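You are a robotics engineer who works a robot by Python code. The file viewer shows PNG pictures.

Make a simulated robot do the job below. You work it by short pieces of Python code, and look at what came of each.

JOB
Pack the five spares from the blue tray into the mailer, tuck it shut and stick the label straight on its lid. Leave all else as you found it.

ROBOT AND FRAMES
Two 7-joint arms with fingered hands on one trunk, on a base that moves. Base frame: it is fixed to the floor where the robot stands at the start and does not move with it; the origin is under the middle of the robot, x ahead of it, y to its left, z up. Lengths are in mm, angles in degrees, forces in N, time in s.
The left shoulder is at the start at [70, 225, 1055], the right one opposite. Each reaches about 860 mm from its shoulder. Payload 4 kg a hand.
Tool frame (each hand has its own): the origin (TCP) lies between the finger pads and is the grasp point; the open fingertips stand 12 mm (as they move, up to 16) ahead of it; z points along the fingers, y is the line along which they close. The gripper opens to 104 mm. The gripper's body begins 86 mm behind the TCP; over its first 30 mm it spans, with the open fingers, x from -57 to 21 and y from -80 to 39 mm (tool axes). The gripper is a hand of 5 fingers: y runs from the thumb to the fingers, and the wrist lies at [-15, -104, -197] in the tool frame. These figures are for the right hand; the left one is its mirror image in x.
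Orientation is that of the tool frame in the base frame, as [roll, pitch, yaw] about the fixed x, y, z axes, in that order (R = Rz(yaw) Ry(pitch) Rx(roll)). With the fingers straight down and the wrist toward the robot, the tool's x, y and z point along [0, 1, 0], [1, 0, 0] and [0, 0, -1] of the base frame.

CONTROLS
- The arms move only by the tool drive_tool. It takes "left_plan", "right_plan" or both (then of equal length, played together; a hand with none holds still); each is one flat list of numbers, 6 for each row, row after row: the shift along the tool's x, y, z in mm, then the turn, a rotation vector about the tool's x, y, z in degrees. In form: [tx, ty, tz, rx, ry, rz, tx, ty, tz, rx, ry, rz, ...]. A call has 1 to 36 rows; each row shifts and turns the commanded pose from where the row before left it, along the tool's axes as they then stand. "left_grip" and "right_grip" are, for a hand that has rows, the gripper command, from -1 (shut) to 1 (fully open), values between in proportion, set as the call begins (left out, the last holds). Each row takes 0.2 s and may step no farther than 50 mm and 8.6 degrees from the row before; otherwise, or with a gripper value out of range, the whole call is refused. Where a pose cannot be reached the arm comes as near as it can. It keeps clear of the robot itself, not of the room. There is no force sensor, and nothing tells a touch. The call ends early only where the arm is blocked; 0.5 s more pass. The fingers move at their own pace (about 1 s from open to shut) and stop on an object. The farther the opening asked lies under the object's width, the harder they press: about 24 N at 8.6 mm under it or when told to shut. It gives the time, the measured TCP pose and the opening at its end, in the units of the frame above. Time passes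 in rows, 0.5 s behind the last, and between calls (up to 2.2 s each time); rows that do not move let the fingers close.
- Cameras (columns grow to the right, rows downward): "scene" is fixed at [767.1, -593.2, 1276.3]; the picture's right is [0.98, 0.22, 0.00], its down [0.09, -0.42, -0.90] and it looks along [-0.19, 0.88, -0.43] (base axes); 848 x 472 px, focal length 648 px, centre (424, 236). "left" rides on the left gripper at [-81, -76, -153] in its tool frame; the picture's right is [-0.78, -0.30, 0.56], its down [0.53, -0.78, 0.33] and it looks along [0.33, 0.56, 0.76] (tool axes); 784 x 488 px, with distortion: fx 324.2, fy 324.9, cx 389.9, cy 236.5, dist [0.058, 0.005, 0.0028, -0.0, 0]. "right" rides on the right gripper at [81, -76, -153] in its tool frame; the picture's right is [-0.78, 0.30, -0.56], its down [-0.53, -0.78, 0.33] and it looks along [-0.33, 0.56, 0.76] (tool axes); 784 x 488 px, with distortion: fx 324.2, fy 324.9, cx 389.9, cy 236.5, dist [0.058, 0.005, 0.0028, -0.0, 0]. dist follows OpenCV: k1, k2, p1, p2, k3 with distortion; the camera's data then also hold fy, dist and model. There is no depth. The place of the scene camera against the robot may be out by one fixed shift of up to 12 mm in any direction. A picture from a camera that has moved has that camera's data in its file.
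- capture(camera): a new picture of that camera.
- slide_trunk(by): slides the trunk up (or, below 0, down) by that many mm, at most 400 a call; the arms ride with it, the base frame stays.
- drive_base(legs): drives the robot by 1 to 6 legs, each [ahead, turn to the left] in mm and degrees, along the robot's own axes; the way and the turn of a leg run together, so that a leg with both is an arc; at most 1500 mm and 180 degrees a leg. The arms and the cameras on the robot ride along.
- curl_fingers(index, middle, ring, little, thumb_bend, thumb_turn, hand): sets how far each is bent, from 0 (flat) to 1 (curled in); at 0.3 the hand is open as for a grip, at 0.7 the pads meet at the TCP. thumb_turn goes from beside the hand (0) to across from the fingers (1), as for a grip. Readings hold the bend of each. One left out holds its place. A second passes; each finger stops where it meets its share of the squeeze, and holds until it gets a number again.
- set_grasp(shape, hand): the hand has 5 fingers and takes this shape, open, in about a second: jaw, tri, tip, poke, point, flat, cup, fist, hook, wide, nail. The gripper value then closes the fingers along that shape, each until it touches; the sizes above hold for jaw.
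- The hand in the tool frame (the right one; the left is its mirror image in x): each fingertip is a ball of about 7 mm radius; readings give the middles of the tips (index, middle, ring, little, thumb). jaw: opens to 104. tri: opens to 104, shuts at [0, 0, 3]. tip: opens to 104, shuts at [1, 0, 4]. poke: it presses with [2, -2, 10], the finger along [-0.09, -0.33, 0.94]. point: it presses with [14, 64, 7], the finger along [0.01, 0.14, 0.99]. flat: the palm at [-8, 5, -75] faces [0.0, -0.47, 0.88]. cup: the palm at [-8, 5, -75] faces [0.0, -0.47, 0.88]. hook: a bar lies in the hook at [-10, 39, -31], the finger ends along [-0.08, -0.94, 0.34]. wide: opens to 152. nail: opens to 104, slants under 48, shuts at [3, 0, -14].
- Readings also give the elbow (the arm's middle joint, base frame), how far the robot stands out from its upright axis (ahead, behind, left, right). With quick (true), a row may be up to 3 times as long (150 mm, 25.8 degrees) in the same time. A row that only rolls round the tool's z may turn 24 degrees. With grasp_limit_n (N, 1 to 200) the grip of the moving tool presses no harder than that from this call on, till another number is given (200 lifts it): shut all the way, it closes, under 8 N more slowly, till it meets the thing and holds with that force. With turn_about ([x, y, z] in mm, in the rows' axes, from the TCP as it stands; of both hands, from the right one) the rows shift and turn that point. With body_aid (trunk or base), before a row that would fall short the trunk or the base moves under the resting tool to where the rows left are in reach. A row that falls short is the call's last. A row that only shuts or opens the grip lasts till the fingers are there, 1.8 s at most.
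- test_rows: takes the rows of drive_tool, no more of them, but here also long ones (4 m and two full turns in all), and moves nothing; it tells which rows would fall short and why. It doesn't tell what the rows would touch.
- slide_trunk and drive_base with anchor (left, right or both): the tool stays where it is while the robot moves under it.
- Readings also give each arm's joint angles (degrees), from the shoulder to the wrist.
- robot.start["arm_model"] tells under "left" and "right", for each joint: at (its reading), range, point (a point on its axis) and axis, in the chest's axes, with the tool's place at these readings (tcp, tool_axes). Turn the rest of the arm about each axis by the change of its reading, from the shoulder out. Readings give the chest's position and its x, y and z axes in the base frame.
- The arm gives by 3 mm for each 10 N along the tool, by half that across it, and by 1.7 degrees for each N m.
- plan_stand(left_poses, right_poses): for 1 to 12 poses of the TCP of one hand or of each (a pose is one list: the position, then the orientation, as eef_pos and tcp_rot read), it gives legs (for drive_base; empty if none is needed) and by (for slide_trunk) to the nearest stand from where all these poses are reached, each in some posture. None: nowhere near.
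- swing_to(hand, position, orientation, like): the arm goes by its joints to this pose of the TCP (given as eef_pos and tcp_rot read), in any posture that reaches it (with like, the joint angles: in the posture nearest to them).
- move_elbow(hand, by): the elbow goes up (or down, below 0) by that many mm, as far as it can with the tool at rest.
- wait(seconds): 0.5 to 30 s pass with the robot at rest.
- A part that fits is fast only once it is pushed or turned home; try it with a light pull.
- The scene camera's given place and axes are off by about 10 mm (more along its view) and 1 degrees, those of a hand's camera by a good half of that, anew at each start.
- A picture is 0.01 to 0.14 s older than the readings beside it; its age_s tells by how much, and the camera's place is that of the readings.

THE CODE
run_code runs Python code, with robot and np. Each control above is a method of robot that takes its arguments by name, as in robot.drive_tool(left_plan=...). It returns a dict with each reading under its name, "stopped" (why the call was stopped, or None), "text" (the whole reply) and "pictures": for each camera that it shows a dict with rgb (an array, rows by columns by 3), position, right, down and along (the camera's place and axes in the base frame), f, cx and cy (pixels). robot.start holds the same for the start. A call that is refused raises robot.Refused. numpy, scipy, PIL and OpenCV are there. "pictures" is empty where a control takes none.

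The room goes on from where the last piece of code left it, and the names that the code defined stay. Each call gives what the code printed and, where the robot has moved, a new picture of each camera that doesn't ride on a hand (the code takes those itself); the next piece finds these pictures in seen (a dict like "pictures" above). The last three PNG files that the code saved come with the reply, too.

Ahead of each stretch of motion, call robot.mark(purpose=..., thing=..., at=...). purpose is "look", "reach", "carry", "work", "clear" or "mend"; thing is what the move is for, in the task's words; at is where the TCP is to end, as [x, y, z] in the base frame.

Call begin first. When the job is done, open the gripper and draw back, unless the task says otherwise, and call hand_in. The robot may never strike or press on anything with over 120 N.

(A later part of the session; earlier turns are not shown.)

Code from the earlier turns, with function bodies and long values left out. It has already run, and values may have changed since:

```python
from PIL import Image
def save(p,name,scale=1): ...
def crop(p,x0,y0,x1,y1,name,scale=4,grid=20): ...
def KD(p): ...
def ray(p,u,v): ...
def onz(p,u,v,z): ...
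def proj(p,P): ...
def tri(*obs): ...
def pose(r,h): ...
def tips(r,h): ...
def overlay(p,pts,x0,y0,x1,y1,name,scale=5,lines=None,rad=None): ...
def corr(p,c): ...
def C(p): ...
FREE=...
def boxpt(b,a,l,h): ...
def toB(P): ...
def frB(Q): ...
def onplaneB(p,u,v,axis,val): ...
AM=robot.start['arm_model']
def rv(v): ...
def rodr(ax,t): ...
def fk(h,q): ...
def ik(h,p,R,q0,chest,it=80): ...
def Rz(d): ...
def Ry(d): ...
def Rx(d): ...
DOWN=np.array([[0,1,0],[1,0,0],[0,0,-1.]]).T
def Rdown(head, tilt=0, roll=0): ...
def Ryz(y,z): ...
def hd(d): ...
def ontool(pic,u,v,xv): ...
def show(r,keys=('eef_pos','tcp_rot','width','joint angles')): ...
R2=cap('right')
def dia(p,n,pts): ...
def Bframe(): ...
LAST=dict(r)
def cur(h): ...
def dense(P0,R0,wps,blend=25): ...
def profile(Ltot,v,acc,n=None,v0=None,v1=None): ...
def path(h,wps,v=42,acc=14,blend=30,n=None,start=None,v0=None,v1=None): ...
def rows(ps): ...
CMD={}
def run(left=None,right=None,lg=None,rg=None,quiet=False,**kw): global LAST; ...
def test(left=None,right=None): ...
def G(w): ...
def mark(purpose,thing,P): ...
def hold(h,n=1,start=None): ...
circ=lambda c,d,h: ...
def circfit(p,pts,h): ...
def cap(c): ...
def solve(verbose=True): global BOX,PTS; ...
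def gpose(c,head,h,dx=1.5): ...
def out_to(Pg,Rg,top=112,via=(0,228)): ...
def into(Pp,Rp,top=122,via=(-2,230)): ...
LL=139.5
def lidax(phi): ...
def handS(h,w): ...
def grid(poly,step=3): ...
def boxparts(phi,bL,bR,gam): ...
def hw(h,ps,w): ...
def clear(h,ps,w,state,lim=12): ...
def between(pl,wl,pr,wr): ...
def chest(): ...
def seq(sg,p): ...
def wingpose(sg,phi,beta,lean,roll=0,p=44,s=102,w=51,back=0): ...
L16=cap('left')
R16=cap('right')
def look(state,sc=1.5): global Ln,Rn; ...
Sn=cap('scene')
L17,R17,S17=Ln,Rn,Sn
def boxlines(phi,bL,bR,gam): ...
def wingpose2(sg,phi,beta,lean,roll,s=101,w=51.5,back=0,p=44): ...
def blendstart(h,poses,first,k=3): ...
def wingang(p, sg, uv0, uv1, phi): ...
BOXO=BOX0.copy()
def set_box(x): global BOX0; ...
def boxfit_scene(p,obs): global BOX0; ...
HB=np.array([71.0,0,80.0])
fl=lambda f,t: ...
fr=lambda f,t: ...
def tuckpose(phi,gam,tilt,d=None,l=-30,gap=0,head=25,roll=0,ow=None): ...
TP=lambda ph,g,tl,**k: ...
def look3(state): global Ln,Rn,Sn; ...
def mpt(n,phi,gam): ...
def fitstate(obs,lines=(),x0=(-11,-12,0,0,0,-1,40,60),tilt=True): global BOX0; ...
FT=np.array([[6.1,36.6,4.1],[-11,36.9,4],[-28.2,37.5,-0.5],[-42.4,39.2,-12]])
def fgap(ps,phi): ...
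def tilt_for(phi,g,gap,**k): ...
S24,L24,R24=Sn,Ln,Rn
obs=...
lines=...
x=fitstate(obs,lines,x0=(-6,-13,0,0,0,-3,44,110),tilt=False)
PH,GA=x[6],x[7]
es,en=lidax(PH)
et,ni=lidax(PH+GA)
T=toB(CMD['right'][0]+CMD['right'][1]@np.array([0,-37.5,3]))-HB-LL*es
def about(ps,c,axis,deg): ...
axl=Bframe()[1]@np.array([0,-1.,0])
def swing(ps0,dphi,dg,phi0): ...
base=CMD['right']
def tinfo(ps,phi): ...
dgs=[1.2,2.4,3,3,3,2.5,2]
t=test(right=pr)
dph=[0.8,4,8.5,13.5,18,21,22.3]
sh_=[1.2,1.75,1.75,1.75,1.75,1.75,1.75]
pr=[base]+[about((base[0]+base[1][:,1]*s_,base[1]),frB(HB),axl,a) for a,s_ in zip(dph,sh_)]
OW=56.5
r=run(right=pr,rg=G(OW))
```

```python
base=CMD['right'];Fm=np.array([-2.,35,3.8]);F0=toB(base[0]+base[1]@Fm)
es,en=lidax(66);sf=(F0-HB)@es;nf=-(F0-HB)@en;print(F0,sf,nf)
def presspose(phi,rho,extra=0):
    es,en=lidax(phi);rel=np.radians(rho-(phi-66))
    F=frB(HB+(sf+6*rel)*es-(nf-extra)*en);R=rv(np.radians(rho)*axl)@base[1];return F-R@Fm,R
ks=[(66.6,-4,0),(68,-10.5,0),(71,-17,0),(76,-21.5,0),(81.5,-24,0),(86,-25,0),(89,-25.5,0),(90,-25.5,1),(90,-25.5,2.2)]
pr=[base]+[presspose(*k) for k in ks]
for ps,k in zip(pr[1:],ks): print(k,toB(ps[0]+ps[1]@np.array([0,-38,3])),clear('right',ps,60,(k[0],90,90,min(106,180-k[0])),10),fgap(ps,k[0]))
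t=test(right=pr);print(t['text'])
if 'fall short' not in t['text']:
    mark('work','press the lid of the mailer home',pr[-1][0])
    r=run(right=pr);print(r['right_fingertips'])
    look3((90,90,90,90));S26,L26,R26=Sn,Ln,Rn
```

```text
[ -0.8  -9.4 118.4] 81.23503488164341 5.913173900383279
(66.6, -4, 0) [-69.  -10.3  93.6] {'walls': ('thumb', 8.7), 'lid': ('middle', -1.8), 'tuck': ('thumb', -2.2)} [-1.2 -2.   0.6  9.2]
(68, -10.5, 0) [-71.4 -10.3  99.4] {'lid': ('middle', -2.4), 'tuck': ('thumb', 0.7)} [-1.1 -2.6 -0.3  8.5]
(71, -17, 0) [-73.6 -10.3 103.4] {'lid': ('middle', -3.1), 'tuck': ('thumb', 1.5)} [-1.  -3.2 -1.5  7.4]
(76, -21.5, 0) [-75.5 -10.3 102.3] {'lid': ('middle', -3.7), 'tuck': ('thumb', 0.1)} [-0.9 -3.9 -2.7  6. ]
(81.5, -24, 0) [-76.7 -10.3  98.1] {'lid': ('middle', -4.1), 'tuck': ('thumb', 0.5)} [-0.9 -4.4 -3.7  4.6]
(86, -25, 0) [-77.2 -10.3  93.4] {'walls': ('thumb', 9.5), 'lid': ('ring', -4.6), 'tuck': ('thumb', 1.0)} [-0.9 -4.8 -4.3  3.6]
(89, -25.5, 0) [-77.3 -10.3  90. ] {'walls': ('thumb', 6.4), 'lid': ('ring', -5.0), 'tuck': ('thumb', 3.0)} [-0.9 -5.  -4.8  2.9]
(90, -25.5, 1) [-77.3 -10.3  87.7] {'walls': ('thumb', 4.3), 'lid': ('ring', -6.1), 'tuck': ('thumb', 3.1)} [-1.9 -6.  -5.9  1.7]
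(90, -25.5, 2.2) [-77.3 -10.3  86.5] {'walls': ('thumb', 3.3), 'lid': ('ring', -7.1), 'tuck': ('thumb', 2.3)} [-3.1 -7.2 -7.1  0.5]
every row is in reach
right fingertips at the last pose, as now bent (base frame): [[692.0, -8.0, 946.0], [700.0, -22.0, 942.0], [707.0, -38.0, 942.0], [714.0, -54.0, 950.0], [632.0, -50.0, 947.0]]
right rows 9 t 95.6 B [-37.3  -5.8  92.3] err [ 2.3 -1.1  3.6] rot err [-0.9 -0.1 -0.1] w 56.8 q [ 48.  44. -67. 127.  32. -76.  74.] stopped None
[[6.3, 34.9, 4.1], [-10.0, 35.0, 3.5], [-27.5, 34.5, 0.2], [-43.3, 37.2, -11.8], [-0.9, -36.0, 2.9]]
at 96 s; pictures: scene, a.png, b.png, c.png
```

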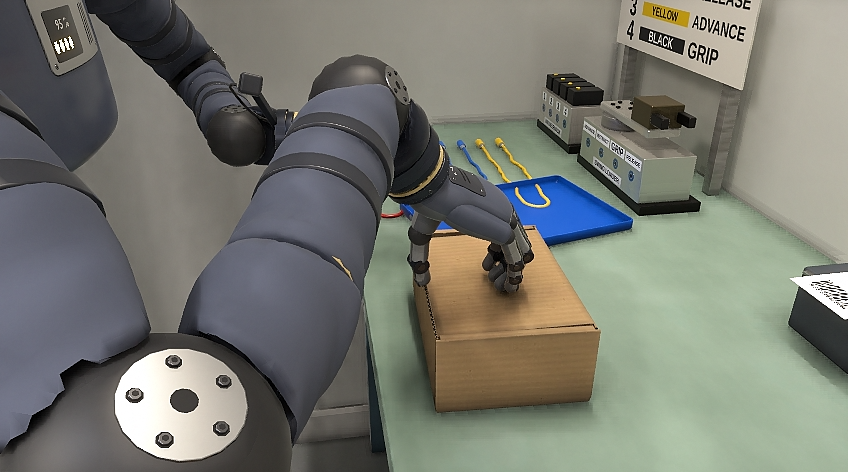

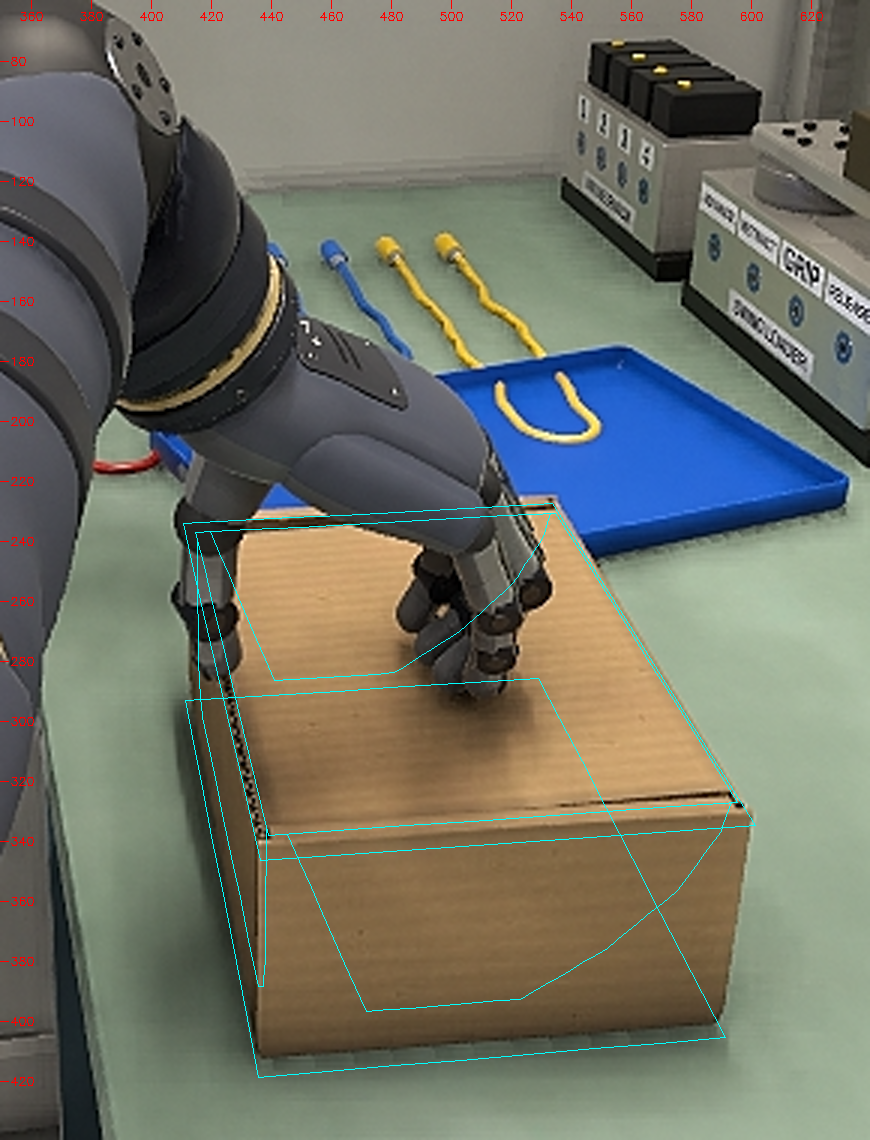

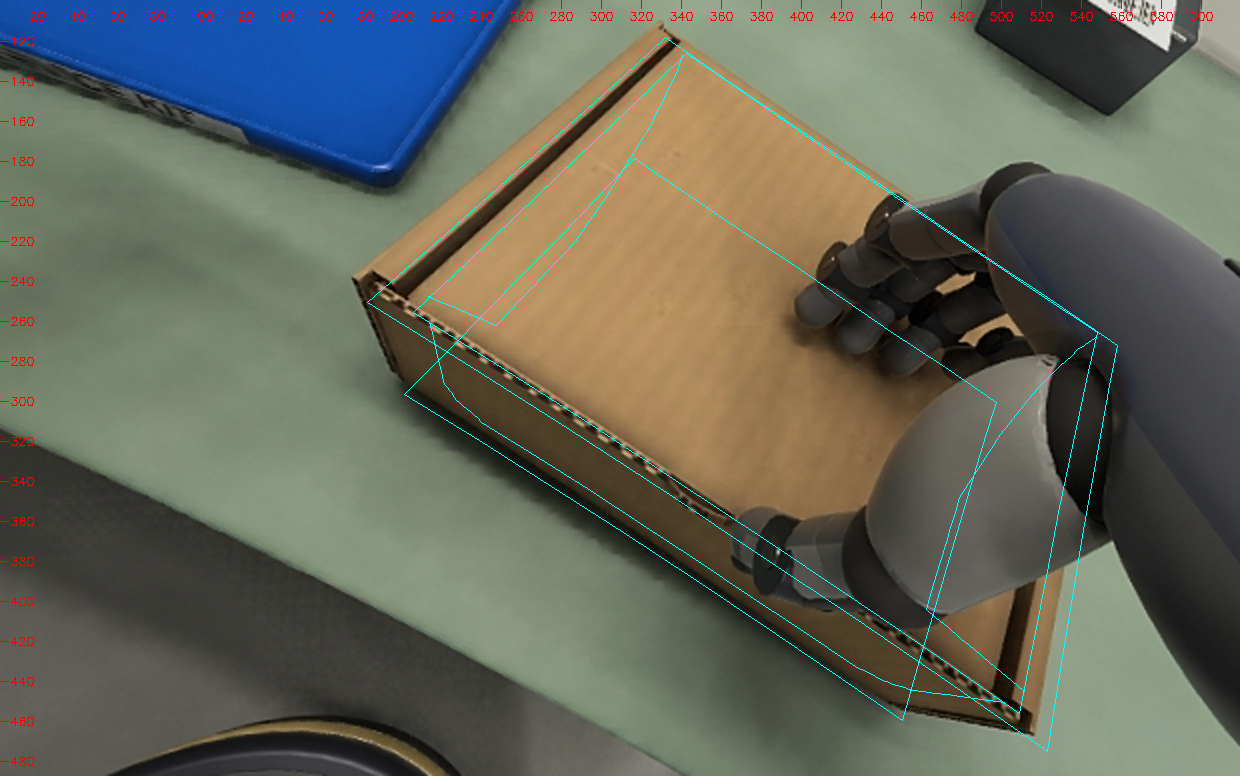

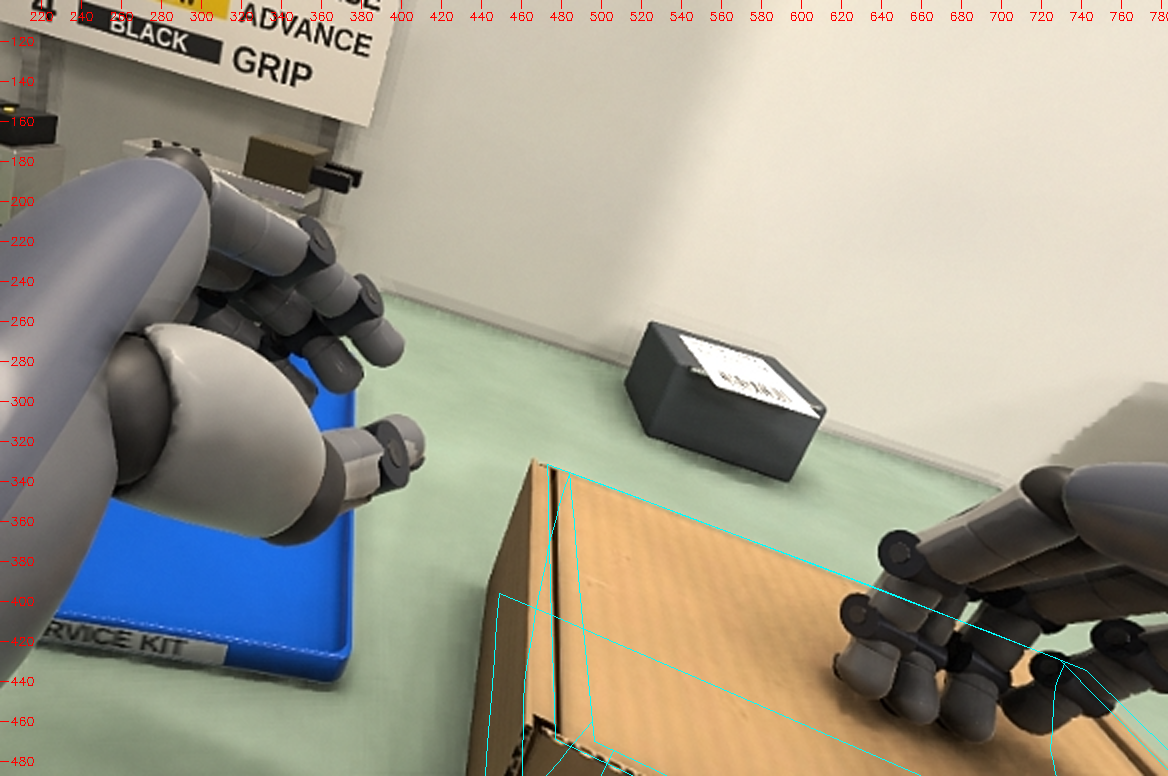

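```python
def tile(specs,name,sc=8):
    ims=[]
    for p,x0,y0,x1,y1 in specs: ims.append(overlay(p,None,x0,y0,x1,y1,'tmp_.jpg',sc))
    H=max(i.shape[0] for i in ims);ims=[np.pad(i,((0,H-i.shape[0]),(0,0),(0,0))) for i in ims]
    Image.fromarray(np.concatenate(ims,1)).save(name)
tile([(R16,355,120,460,220),(L16,440,120,550,220)],'a.png')
tile([(L26,505,250,620,345),(R17,262,120,372,230)],'b.png')
crop(S26,400,215,620,420,'c.png',5)
```

```text
at 96 s; pictures: a.png, b.png, c.png
```

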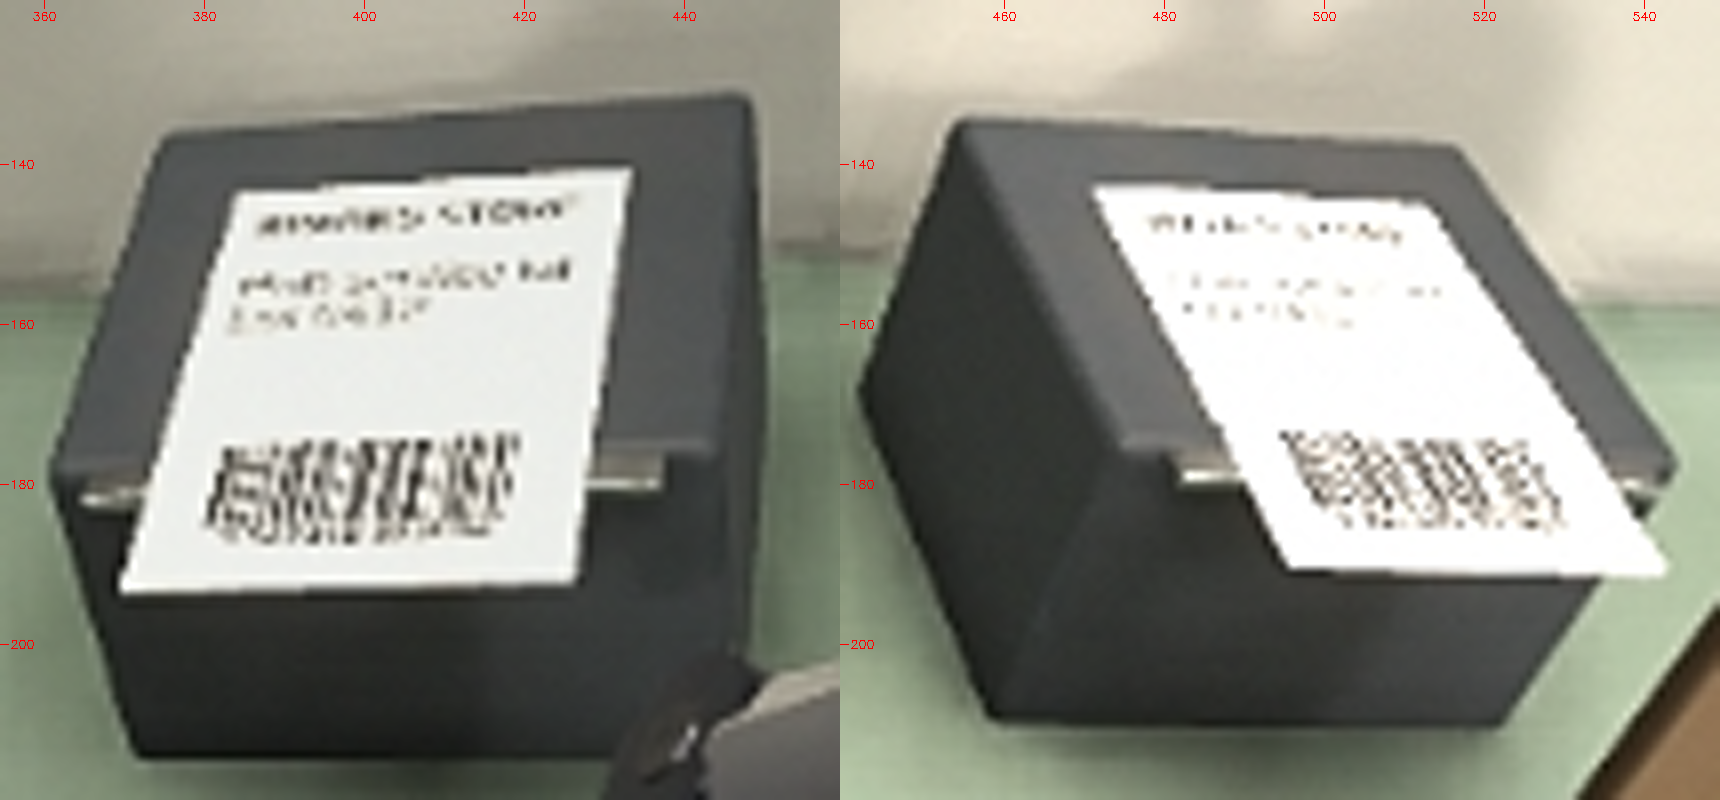

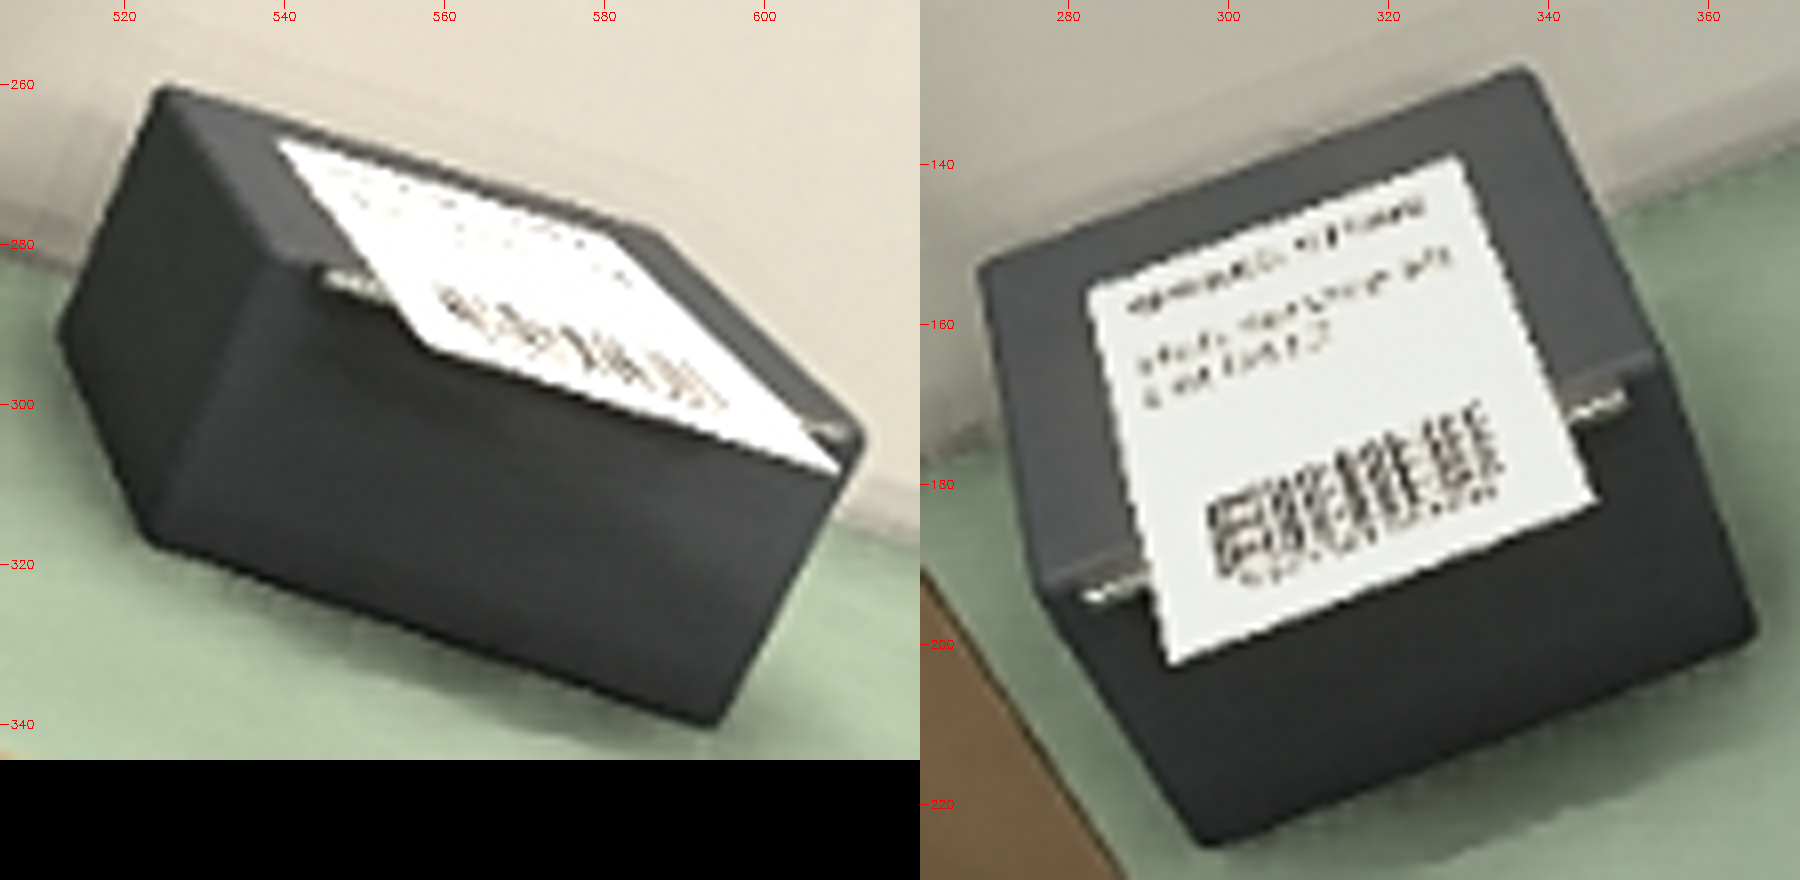

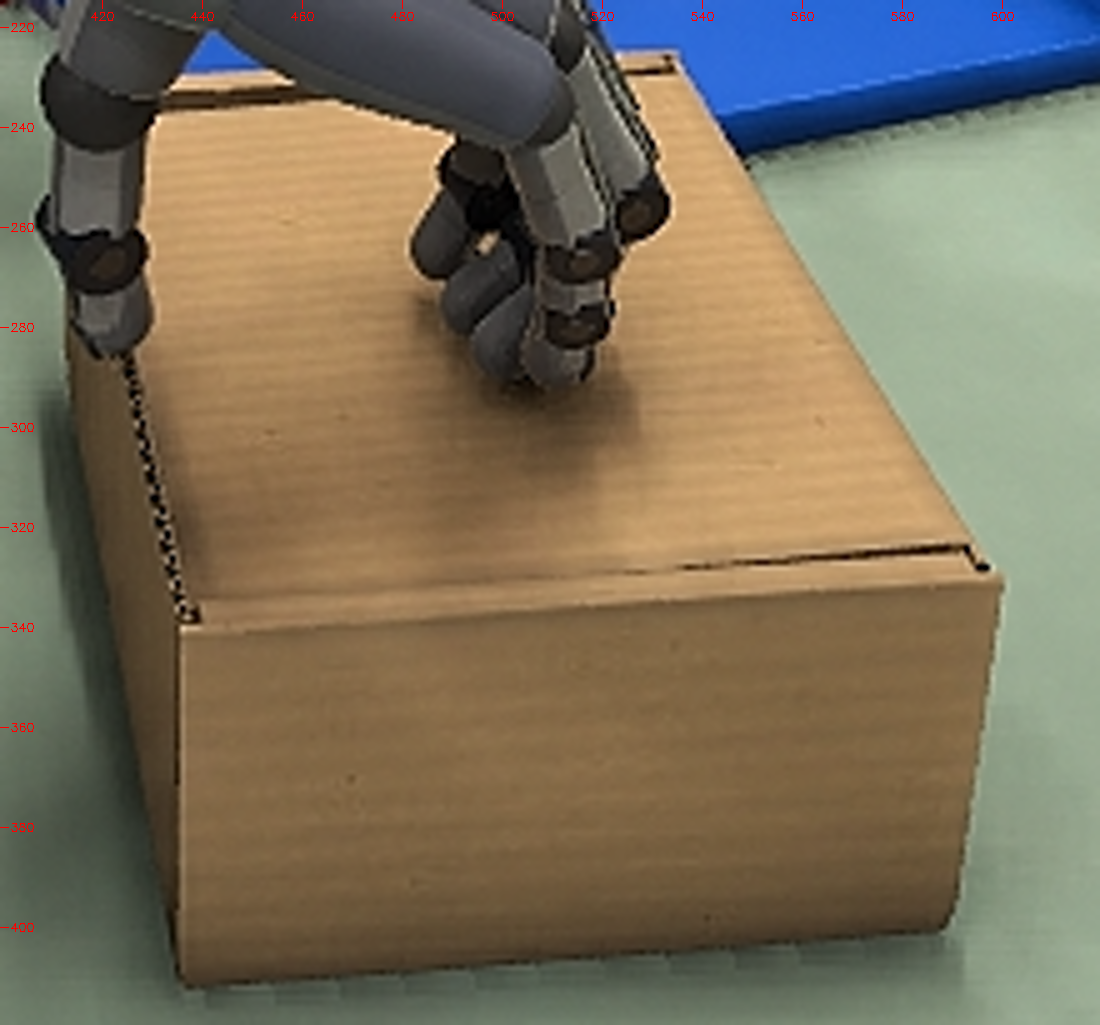

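```python
FREE['labFL']+=[(R16,369.3,193.5),(L16,495.5,190.6),(L26,558,292.8)]
FREE['labFR']+=[(R16,426.6,192.4),(L16,543,191.5),(L26,610,308.7)]
FREE['labBL']+=[(R16,383.8,143.5),(L16,470.8,142.6),(L26,538.7,266.8)]
FREE['labBR']+=[(R16,433.7,140.4),(L16,513.2,145),(L26,581,279.3)]
FREE['barL']+=[(R16,364.7,182),(L16,482,179),(L26,545,284.5)];FREE['barR']=[(R16,437,180),(L16,541,181),(R2,361,133)]
FREE['dispFL0']+=[(R16,371.5,214.3),(L16,458,210),(L26,523,317.7)];FREE['dispFR0']+=[(L16,522.5,210.3),(L26,594,340.7)]
BOX0=BOXO.copy();solve(False)
for n in['labFL','labFR','labBL','labBR','barL','barR','dispFL0','dispFR0']: print(n,toB(PTS[n]))
x,res=boxfit_scene(S26,{(-1,-1,1):(435.5,340.7),(-1,-1,0):(435.2,412),(1,-1,1):(600.2,330.5),(1,-1,0):(589.5,400.3),(1,1,1):(535,224.7)});print(x,res);BOXNOW=x
LB={n:toB(PTS[n]) for n in['labFL','labFR','labBL','labBR']}
ld=LB['labBL']+LB['labBR']-LB['labFL']-LB['labFR'];print('label heading',np.degrees(np.arctan2(ld[1],ld[0])),np.linalg.norm(ld)/2)
print(LAST['chest position'],toB(LAST['chest position']),LAST['trunk travel left (down, up)'])
```

```text
{'scene': ([-0.62, -0.7, -0.21], [-2.1, 3.9, 13.7]), 'left': ([-0.01, 0.09, -0.31], [-0.3, 0.3, -4.4]), 'right': ([0.45, -0.31, 0.15], [-5.6, -3.2, -2.1])}
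box [ 0.5 -0.4  0.3] -0.07028524327194766 [145.2 219.   79. ] sd [0.6 0.6 0.9] rms 0.6155385054458655
labFL [295.3 -58.3  73.1]
labFR [ 295.5 -135.    72.7]
labBL [411.  -58.3  74.1]
labBR [ 410.7 -135.4   74.4]
barL [320.1 -46.6  72.1]
barR [ 322.9 -146.6   70.5]
dispFL0 [330.2 -38.1  -1. ]
dispFR0 [ 328.4 -155.     0.9]
[-3.6 -5.9 -3.5] [ 0.2 -0.2  0.5 -0.5 -0.2  0.  -0.3  0.5 -0.3  0.8]
label heading -0.06775436238007232 115.43376080560593
[216.5, -139.0, 1254.9] [-499.9   60.2  393.7] [-749.0, 191.0]
at 96 s; pictures: none, as the robot has not moved
```

```python
def frO(Q):
    c,s=np.cos(BOXO[3]),np.sin(BOXO[3]);return BOXO[:3]+np.array(Q,float)@np.array([[c,-s,0],[s,c,0],[0,0,1]]).T
def toO(P):
    c,s=np.cos(BOXO[3]),np.sin(BOXO[3]);return (np.array(P,float)-BOXO[:3])@np.array([[c,-s,0],[s,c,0],[0,0,1]])
RO=Rz(np.degrees(BOXO[3]))
set_box(BOXNOW)
def labpose(psi,tau,Q=(307,-97,73.2),roll=0):
    R=RO@Rz(psi)@Rx(roll)@Ry(-tau)@DOWN;return frO(Q)-R@np.array([-1.5,-2,3.5]),R
def boxd(Pw,lo,hi,to):
    Q=to(Pw);return np.linalg.norm(np.maximum(0,np.maximum(np.array(lo)-Q,Q-np.array(hi))),axis=1)
def clear2(h,ps,w,elbow=None,lim=25):
    P,R,N=handS(h,w);Pw=ps[0]+P@ps[1].T;N=list(N)
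    if elbow is not None:
        wr_=ps[0]+ps[1]@np.array([15 if h=='left' else -15,-104,-197.]);Pw=np.concatenate([Pw,np.linspace(wr_,elbow,12)]);R=np.concatenate([R,np.linspace(40,55,12)]);N+=['forearm']*12
    o={}
    for n,lo,hi,to in[('mailer',[-72.6,-109.5,0],[72.6,109.5,80],toB),('bench',[-131,-406,-40],[480,700,0],toO),('disp',[330,-156,0],[440,-38,72],toO),('bar',[321,-147,69],[331,-46,72],toO),('label',[295.4,-135.2,72.8],[411,-58.3,73.4],toO),('wood',[-200,-1500,0],[480,-440,45],toO)]:
        d=boxd(Pw,lo,hi,to)-R;i=d.argmin()
        if d[i]<lim: o[n]=(N[i],round(float(d[i]),1))
    return o
cp,cR=chest()
for psi in(20,30,38):
  for tau in(60,66):
    for dz in(-80,-130):
        ps=labpose(psi,tau);q,e,Pj=ik('right',*ps,[45,20,-50,50,0,-20,50],(cp+[0,0,dz],cR))
        print(psi,tau,dz,np.round(q),round(e),'elbow',toO(Pj[3]),'dist',round(np.linalg.norm(Pj[5]-Pj[1])),clear2('right',ps,0,Pj[3]))
```

```text
20 60 -80 [ 42.  16. -29.  58. -22.   8.  53.] 0 elbow [-203.9 -250.4   89.8] dist 579 {'mailer': ('cam', 11.6), 'disp': ('ring', 10.0), 'bar': ('middle', 3.7), 'label': ('thumb', -5.4)}
20 60 -130 [ 47.  22. -37.  65. -13.   0.  53.] 0 elbow [-195.4 -279.7   62.8] dist 561 {'mailer': ('cam', 11.6), 'bench': ('forearm', 15.4), 'disp': ('ring', 10.0), 'bar': ('middle', 3.7), 'label': ('thumb', -5.4)}
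20 66 -80 [ 39.   9. -15.  54. -32.  18.  51.] 0 elbow [-209.1 -213.9   74.1] dist 589 {'mailer': ('cam', 10.9), 'bench': ('wrist', 19.6), 'disp': ('ring', 10.9), 'bar': ('middle', 4.5), 'label': ('thumb', -4.3)}
20 66 -130 [ 42.  15. -24.  62. -26.   9.  54.] 0 elbow [-204.  -245.6   37.9] dist 569 {'mailer': ('cam', 10.9), 'bench': ('forearm', -6.5), 'disp': ('ring', 10.9), 'bar': ('middle', 4.5), 'label': ('thumb', -4.3)}
30 60 -80 [ 51.  23. -47.  49.  -2.  20.  50.] 0 elbow [-182.  -282.9  131.7] dist 599 {'mailer': ('cam', 13.8), 'disp': ('ring', 7.4), 'bar': ('middle', 3.1), 'label': ('thumb', -5.4)}
30 60 -130 [ 56.  28. -54.  57.   6.  14.  50.] 0 elbow [-178.5 -308.6  106.6] dist 581 {'mailer': ('cam', 13.8), 'disp': ('ring', 7.4), 'bar': ('middle', 3.1), 'label': ('thumb', -5.4)}
30 66 -80 [ 47.  17. -34.  44. -12.  29.  49.] 0 elbow [-186.1 -255.2  111.5] dist 608 {'mailer': ('cam', 13.2), 'bench': ('wrist', 19.6), 'disp': ('ring', 8.1), 'bar': ('middle', 3.8), 'label': ('thumb', -4.3)}
30 66 -130 [ 50.  23. -40.  54.  -6.  21.  51.] 0 elbow [-185.2 -283.5   77.8] dist 589 {'mailer': ('cam', 13.2), 'bench': ('wrist', 19.6), 'disp': ('ring', 8.1), 'bar': ('middle', 3.8), 'label': ('thumb', -4.3)}
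38 60 -80 [ 60.  24. -65.  37.  10.  34.  52.] 0 elbow [-159.  -283.   168.4] dist 619 {'mailer': ('cam', 24.7), 'disp': ('ring', 6.0), 'bar': ('middle', 2.7), 'label': ('thumb', -5.4)}
38 60 -130 [ 65.  29. -71.  47.  17.  28.  52.] 0 elbow [-159.6 -311.5  145.8] dist 602 {'mailer': ('cam', 24.7), 'disp': ('ring', 6.0), 'bar': ('middle', 2.7), 'label': ('thumb', -5.4)}
38 66 -80 [ 57.  19. -51.  30.   0.  42.  51.] 0 elbow [-159.4 -257.7  150.4] dist 628 {'mailer': ('cam', 24.3), 'bench': ('wrist', 19.6), 'disp': ('ring', 6.5), 'bar': ('middle', 3.4), 'label': ('thumb', -4.3)}
38 66 -130 [ 59.  25. -56.  43.   6.  34.  52.] 0 elbow [-164.5 -291.8  115.6] dist 610 {'mailer': ('cam', 24.3), 'bench': ('wrist', 19.6), 'disp': ('ring', 6.5), 'bar': ('middle', 3.4), 'label': ('thumb', -4.3)}
at 96 s; pictures: none, as the robot has not moved
```

```python
S=cap('scene'); L=cap('left'); Rr=cap('right')
save(S,'s.png') if True else None
save(L,'l.png'); save(Rr,'r.png')
print(LAST['text'])
```

```text
time_s: 95.6
left_eef_pos: [584.6, 141.1, 1012.6]
left_tcp_rot: [129.1, 51.6, 109.2]
left_width: 13.2
left_shape: jaw
left_bend: [0.64, 0.65, 0.65, 0.65, 0.66, 1.0]
left_fingertips: [[-6.0, 13.9, 4.0], [11.2, 13.5, 3.9], [27.2, 13.2, 0.1], [42.4, 15.9, -12.3], [-0.4, -15.1, 3.1]]
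left_joint angles: [17.6, 51.4, -70.4, 134.6, -56.6, -70.1, 141.8]
left_elbow: [165.7, 352.5, 1045.6]
right_eef_pos: [666.8, -31.5, 953.5]
right_tcp_rot: [-179.7, -14.1, 119.2]
right_width: 56.8
right_shape: jaw
right_bend: [0.48, 0.48, 0.49, 0.49, 0.47, 1.0]
right_fingertips: [[6.3, 34.9, 4.1], [-10.0, 35.0, 3.5], [-27.5, 34.5, 0.2], [-43.3, 37.2, -11.8], [-0.9, -36.0, 2.9]]
right_joint angles: [48.5, 43.5, -67.3, 127.2, 32.0, -75.5, 74.2]
right_elbow: [629.0, -442.9, 1091.6]
right joints allow a turn about the tool's z of: [100.0, -230.0]
trunk travel left (down, up): [-749.0, 191.0]
robot x, y, heading: [219.5, -142.5, 22.7]
stands out: [526.0, 270.0, 543.0, 512.0]
chest position: [216.5, -139.0, 1254.9]
chest axes: [[0.9226, 0.3857, 0.0009], [-0.3857, 0.9226, 0.0], [-0.0008, -0.0003, 1.0]]
at 96 s; pictures: s.png, l.png, r.png
```

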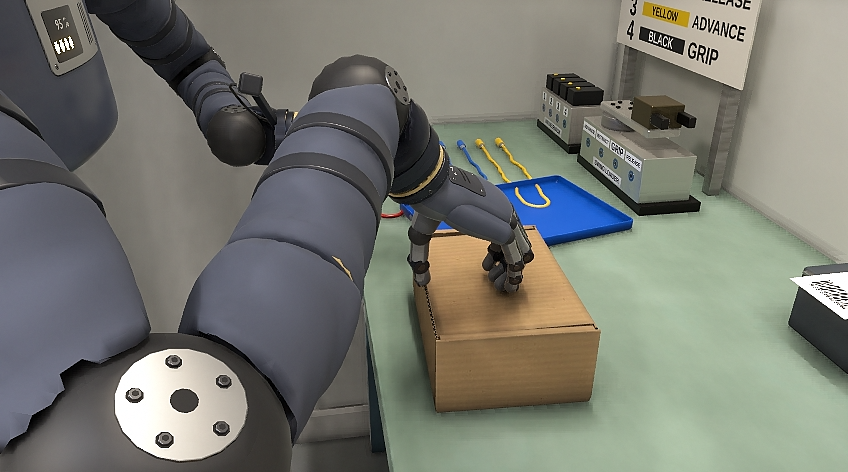

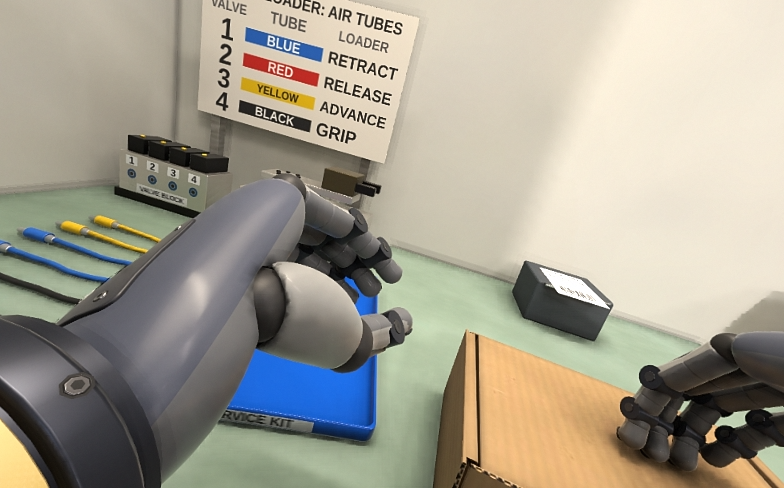

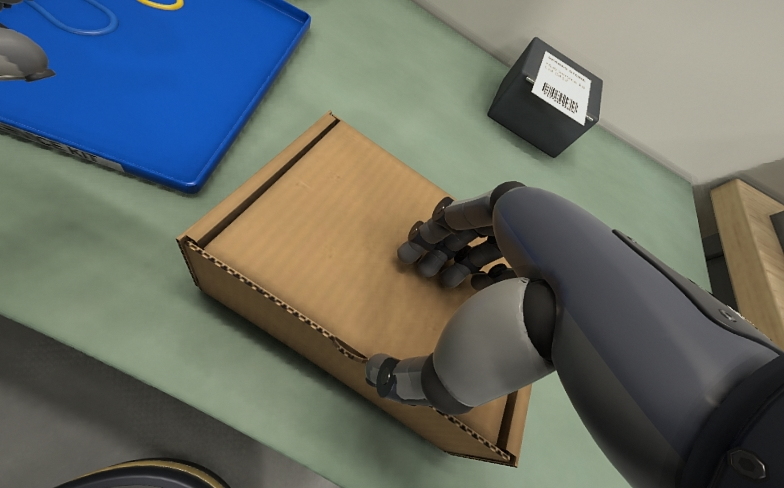

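```python
crop(Rr,470,20,630,170,'a.png',6); crop(S,770,240,848,380,'b.png',6); crop(L,500,245,630,350,'c.png',6)
print(AM['right']['range'])
```

```text
[[-66.0, 170.0], [-23.0, 147.0], [-147.0, 147.0], [2.0, 144.0], [-164.0, 164.0], [-115.0, 115.0], [-172.0, 172.0]]
at 96 s; pictures: a.png, b.png, c.png
```

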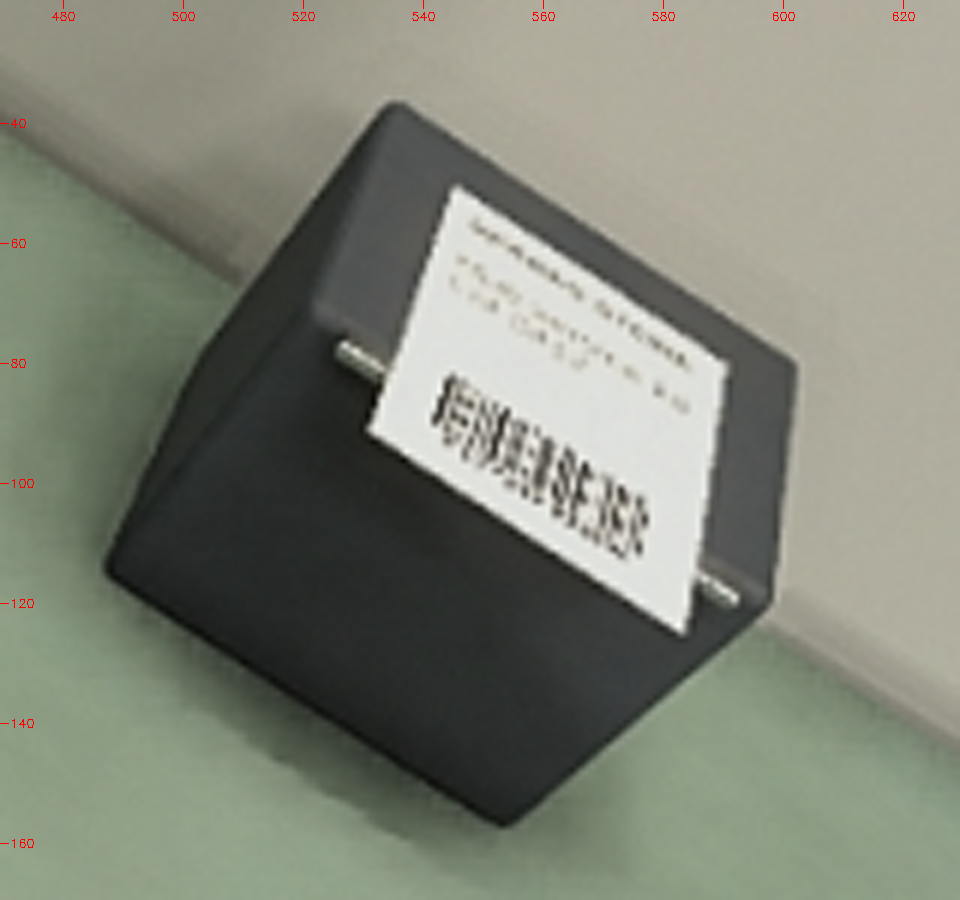

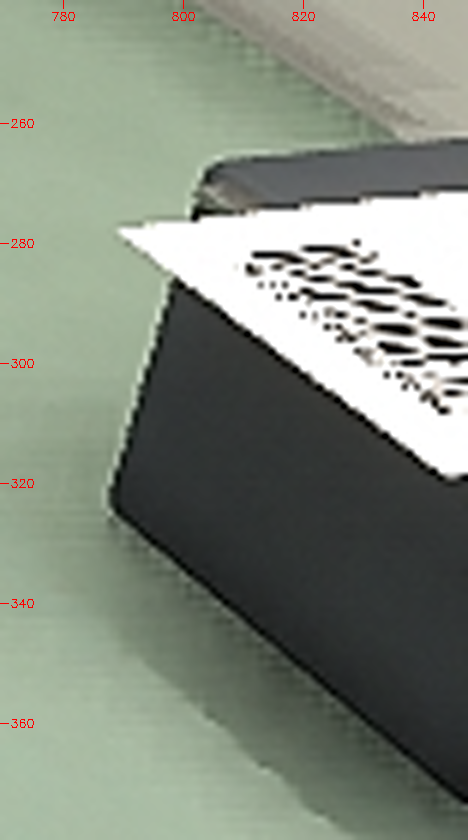

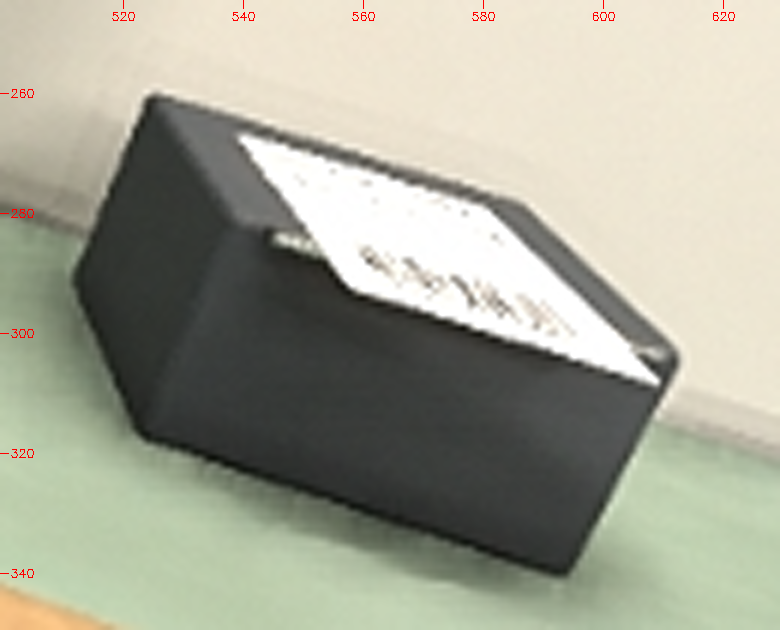

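```python
UP=np.array([[0,0,1],[-1,0,0],[0,-1,0]],float)  # columns: x=(0,-1,0), y=(0,0,-1), z=(1,0,0)
print(np.linalg.det(UP))
def uppose(psi,pitch,Q,fr='O',roll=0):
    Rb=RO if fr=='O' else Bframe()[1]
    R=Rb@Rz(psi)@Ry(pitch)@Rx(roll)@UP
    P=frO(Q) if fr=='O' else frB(Q)
    return P-R@np.array([-1.5,-2,3.5]),R
ch=chest()
rng=np.random.default_rng(0)
for name,ps in (('pick0',uppose(0,0,(307,-97,73.2))),('pick10',uppose(10,5,(307,-97,73.2))),('place',uppose(0,15,(-47,0,108),'B')),('place10',uppose(10,15,(-47,0,108),'B'))):
    sols=[]
    for k in range(25):
        q0=np.array([48,44,-67,100,0,0,0])+np.array([20,20,30,20,160,100,160])*rng.uniform(-1,1,7)
        q,e,Pj=ik('right',ps[0],ps[1],q0,ch)
        if e<1: sols.append((np.round(q),np.round(toO(Pj[3]))))
    print(name,len(sols),clear2('right',ps,30))
    for s in sols[:8]: print('  ',s)
```

```text
1.0
pick0 23 {'bench': ('middle', 14.8), 'disp': ('middle', 15.5), 'bar': ('middle', 17.0), 'label': ('thumb', 13.3)}
   (array([ 41., -13.,   7.,  55., 164.,  43.,   2.]), array([-204.,  -95.,  165.]))
   (array([  47.,    9.,  -39.,   55.,    5.,  -45., -144.]), array([-180., -204.,  183.]))
   (array([  70.,   18.,  -94.,   55., -155.,   38.,   73.]), array([-133., -252.,  281.]))
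   (array([  58.,   16.,  -67.,   55., -164.,   43.,   55.]), array([-156., -242.,  228.]))
   (array([  83.,   13., -126.,   55.,   34.,  -31.,  -84.]), array([-111., -228.,  344.]))
   (array([  57.,   16.,  -65.,   55.,   15.,  -43., -126.]), array([-157., -240.,  225.]))
   (array([  50.,   12.,  -48.,   55.,    9.,  -45., -137.]), array([-172., -220.,  196.]))
   (array([  57.,   16.,  -66.,   55.,   16.,  -43., -125.]), array([-156., -241.,  227.]))
pick10 22 {'bench': ('middle', 18.6), 'disp': ('index', 16.6), 'bar': ('index', 17.5), 'label': ('thumb', 13.3)}
   (array([  92.,   10., -147.,   55.,   50.,  -13.,  -86.]), array([-105., -214.,  388.]))
   (array([  64.,   21.,  -78.,   55., -141.,   37.,   40.]), array([-146., -267.,  261.]))
   (array([  55.,   17.,  -55.,   55., -150.,   43.,   27.]), array([-164., -249.,  219.]))
   (array([  92.,   10., -147.,   55.,   50.,  -13.,  -86.]), array([-105., -214.,  388.]))
   (array([  74.,   21., -100.,   55., -133.,   30.,   54.]), array([-130., -269.,  305.]))
   (array([  91.,   11., -144.,   55., -129.,   14.,   90.]), array([-105., -219.,  385.]))
   (array([  53.,   16.,  -50.,   55.,   28.,  -44., -156.]), array([-167., -242.,  210.]))
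   (array([ 43.,  -5.,  -1.,  55.,   3., -51., 172.]), array([-192., -137.,  167.]))
place 23 {'mailer': ('middle', -8.1)}
   (array([  51.,   24.,  -84.,  129., -164.,  107.,   92.]), array([-189., -284.,  203.]))
   (array([  69.,   24., -100.,  129.,   27., -101.,  -73.]), array([-144., -281.,  278.]))
   (array([-12., -23., -30., 129., 141.,  87.,  10.]), array([-478.,  -27.,   97.]))
   (array([  65.,   24.,  -96.,  129.,   25., -103.,  -76.]), array([-154., -284.,  260.]))
   (array([ 13.,   8., -50., 129., 164., 107.,  47.]), array([-345., -195.,   76.]))
   (array([  4.,  -1., -42., 129., 155., 103.,  34.]), array([-393., -147.,   66.]))
   (array([  66.,   24.,  -98.,  129.,   26., -102.,  -75.]), array([-149., -283.,  267.]))
   (array([  97.,   12., -125.,  129., -139.,   83.,  133.]), array([-107., -221.,  420.]))
place10 23 {'mailer': ('middle', -6.8)}
   (array([  72.,   29., -104.,  132., -154.,   91.,  101.]), array([-149., -309.,  300.]))
   (array([  74.,   28., -106.,  132.,   27.,  -91.,  -77.]), array([-146., -307.,  307.]))
   (array([  32.,   26.,  -66.,  132.,    7., -102., -115.]), array([-261., -293.,  141.]))
   (array([ 63.,  30., -95., 132.,  22., -95., -87.]), array([-170., -315.,  259.]))
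   (array([  58.,   30.,  -90.,  132., -160.,   97.,   89.]), array([-183., -316.,  236.]))
   (array([ 58.,  30., -91., 132.,  20., -97., -91.]), array([-182., -316.,  238.]))
   (array([ 58.,  30., -90., 132.,  20., -97., -91.]), array([-183., -317.,  238.]))
   (array([  76.,   28., -108.,  132., -153.,   90.,  104.]), array([-142., -304.,  316.]))
at 96 s; pictures: none, as the robot has not moved
```

```python
ch=chest()
qR=np.array(LAST['right_joint angles']);qL=np.array(LAST['left_joint angles'])
def fkw(h,q):
    P,R,Pj,A=fk(h,q);return ch[0]+ch[1]@P,ch[1]@R
def simpath(h,ps,q0,w,verbose=True,every=2):
    q=np.array(q0);out=[]
    for i,p in enumerate(ps):
        q,e,Pj=ik(h,p[0],p[1],q,ch,it=30);out.append(q)
        if verbose and (i%every==0 or i==len(ps)-1): print(i,np.round(toO(p[0])),np.round(q),round(e,1),clear2(h,p,w,Pj[3],lim=35))
    return out
P0,R0=CMD['right']
lift=(P0+np.array([0,0,70.])+RO@np.array([15,-5,0]),R0)
q1,e,_=ik('right',lift[0],lift[1],qR,ch)
PRE=uppose(0,3,(262,-97,74))
q2,e2,_=ik('right',PRE[0],PRE[1],[57,16,-65,55,15,-43,-126],ch)
print(q1,q2,e2)
for u in np.linspace(0,1,9):
    p=fkw('right',q1*(1-u)+q2*u);print(round(u,2),np.round(toO(p[0])),np.round(p[1].T@RO,2)[2],clear2('right',p,40,lim=60))
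# left ready candidates
for hd in(-30,-45,-60,-80):
    for Pb in((10,150,175),(30,10,93),(-45,0,93)):
        q,e,Pj=ik('left',frB(Pb),Rdown(hd,5,0),qL,ch);print(hd,Pb,np.round(q),round(e,1),np.round(toO(Pj[3])))
```

```text
[ 57.1  43.1 -62.4 127.6  44.2 -81.7  72.1] [  53.7   22.4  -65.5   70.5   16.2  -52.3 -123.3] 0.007317552644765278
0.0 [-31. -21. 159.] [-0.1  0.2 -1. ] {}
0.12 [  9. -32. 143.] [ 0.1  0.  -1. ] {'mailer': ('thumb', 50.9)}
0.25 [ 50. -47. 128.] [ 0.2 -0.2 -1. ] {'mailer': ('thumb', 36.5)}
0.38 [ 92. -64. 115.] [ 0.4 -0.4 -0.8] {'mailer': ('thumb', 29.6)}
0.5 [134. -79. 106.] [ 0.6 -0.5 -0.7] {'mailer': ('index', 52.8)}
0.62 [172. -92.  99.] [ 0.7 -0.5 -0.5] {'mailer': ('palm1', 45.9)}
0.75 [ 207. -100.   93.] [ 0.9 -0.4 -0.3] {'mailer': ('palm1', 45.5)}
0.88 [ 236. -102.   85.] [ 1.  -0.2 -0.1] {'mailer': ('palm1', 50.9), 'bench': ('middle', 37.6), 'label': ('ring', 46.8)}
1.0 [258. -99.  72.] [ 1.  -0.  -0.1] {'mailer': ('wrist', 46.0), 'bench': ('middle', 15.6), 'bar': ('thumb', 57.4), 'label': ('thumb', 34.9)}
-30 (10, 150, 175) [ 82.  47. -86. 119.  55. -59.  47.] 0.0 [-191.  512.  361.]
-30 (30, 10, 93) [ 73.  22. -90. 103.  38. -62.  58.] 0.1 [-128.  385.  300.]
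-30 (-45, 0, 93) [ 65.  22. -86. 116.  30. -74.  63.] 0.0 [-143.  386.  261.]
-45 (10, 150, 175) [  96.   48. -103.  115.   72.  -41.   27.] 0.0 [-194.  516.  414.]
-45 (30, 10, 93) [  86.   23. -105.  100.   52.  -41.   49.] 0.0 [-117.  392.  367.]
-45 (-45, 0, 93) [ 77.  25. -97. 114.  40. -55.  56.] 0.1 [-129.  405.  322.]
-60 (10, 150, 175) [ 129.   28. -147.  109.   -4.   10.  114.] 33.9 [-187.  427.  569.]
-60 (30, 10, 93) [ 111.    8. -140.   95.   66.   -4.   51.] 0.1 [-116.  316.  496.]
-60 (-45, 0, 93) [  95.   22. -117.  111.   51.  -30.   49.] 0.2 [-117.  392.  411.]
-80 (10, 150, 175) [ 123.   30. -144.   99.   -7.   30.  100.] 0.1 [-173.  438.  537.]
-80 (30, 10, 93) [ 109.    7. -142.   86.   10.   19.   92.] 0.1 [-113.  308.  488.]
-80 (-45, 0, 93) [ 113.    8. -141.  103.   26.    6.   78.] 0.1 [-121.  316.  509.]
at 96 s; pictures: none, as the robot has not moved
```

```python
PRE=uppose(0,3,(258,-97,78))
q2,e2,_=ik('right',PRE[0],PRE[1],[57,16,-65,55,15,-43,-126],ch)
wR=[lift]
for u in np.linspace(0,1,9)[1:-1]:
    p=fkw('right',q1*(1-u)+q2*u);wR.append((p[0]+np.array([0,0,45*np.sin(np.pi*u)**0.7]),p[1]))
wR.append(PRE)
pr=path('right',wR,v=44,acc=14,blend=35,start=CMD['right'])
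print(len(pr)-1)
READY=(frB((10,150,175)),Rdown(-30,5,0))
pl=path('left',[READY],v=44,acc=8,n=min(len(pr)-1,22))
pl=pl+[pl[-1]]*(len(pr)-len(pl))
rw=np.array(rows(pr)).reshape(-1,6);print(np.linalg.norm(rw[:,:3],axis=1).max(),np.linalg.norm(rw[:,3:],axis=1).max())
rw=np.array(rows(pl)).reshape(-1,6);print(np.linalg.norm(rw[:,:3],axis=1).max(),np.linalg.norm(rw[:,3:],axis=1).max())
_=simpath('right',pr,qR,45,every=3);_=simpath('left',pl,qL,13,every=4)
print(min((between(a,13,b,45) for a,b in zip(pl,pr)),key=lambda x:x[2]))
print(test(left=pl,right=pr)['text'])
```

```text
29
31.681304309933317 7.706254398980089
4.667760302723338 4.900361494918535
0 [-46. -16.  89.] [ 48.  43. -68. 127.  33. -75.  74.] 0.0 {'mailer': ('ring', -5.7)}
3 [-31. -21. 151.] [ 57.  43. -64. 127.  43. -81.  72.] 0.0 {}
6 [ 10. -33. 165.] [ 65.  42. -68. 121.  45. -77.  50.] 0.0 {}
9 [ 52. -49. 163.] [ 70.  41. -74. 114.  45. -72.  27.] 0.0 {}
12 [ 95. -66. 158.] [ 74.  39. -80. 108.  43. -67.   6.] 0.0 {}
15 [135. -81. 152.] [ 77.  37. -86. 101.  41. -62. -15.] 0.0 {}
18 [172. -93. 143.] [ 80.  35. -92.  95.  39. -58. -36.] 0.0 {}
21 [ 204. -100.  130.] [ 81.  32. -98.  89.  36. -53. -55.] 0.0 {}
24 [ 231. -101.  111.] [  81.   29. -104.   82.   33.  -49.  -73.] 0.0 {}
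27 [250. -99.  82.] [  79.   25. -108.   74.   29.  -45.  -90.] 0.0 {'bench': ('middle', 25.5)}
29 [254. -99.  76.] [  78.   24. -108.   72.   28.  -44.  -94.] 0.0 {'bench': ('middle', 18.4)}
0 [-52. 174. 151.] [ 17.  51. -69. 135. -56. -70. 141.] 0.0 {}
4 [-45. 171. 154.] [ 18.  53. -66. 136. -48. -64. 132.] 0.0 {}
8 [-30. 164. 159.] [ 30.  58. -65. 138. -22. -56. 111.] 0.0 {}
12 [-13. 156. 165.] [ 48.  58. -69. 135.   9. -54.  86.] 0.0 {}
16 [  3. 149. 171.] [ 65.  53. -74. 128.  37. -57.  61.] 0.0 {}
20 [ 14. 144. 175.] [ 73.  47. -77. 120.  52. -63.  45.] 0.0 {}
24 [ 16. 143. 175.] [ 74.  46. -77. 119.  54. -64.  43.] 0.0 {}
28 [ 16. 143. 175.] [ 74.  46. -77. 119.  54. -64.  43.] 0.0 {}
29 [ 16. 143. 175.] [ 74.  46. -77. 119.  54. -64.  43.] 0.0 {}
('cam', 'cam', 130)
every row is in reach
left fingertips at the last pose, as now bent (base frame): [[672.0, 131.0, 1032.0], [675.0, 148.0, 1032.0], [677.0, 164.0, 1036.0], [681.0, 178.0, 1048.0], [644.0, 142.0, 1031.0]]
right fingertips at the last pose, as now bent (base frame): [[978.0, 6.0, 902.0], [971.0, 22.0, 902.0], [961.0, 35.0, 902.0], [944.0, 45.0, 901.0], [978.0, 13.0, 973.0]]
at 96 s; pictures: scene
```

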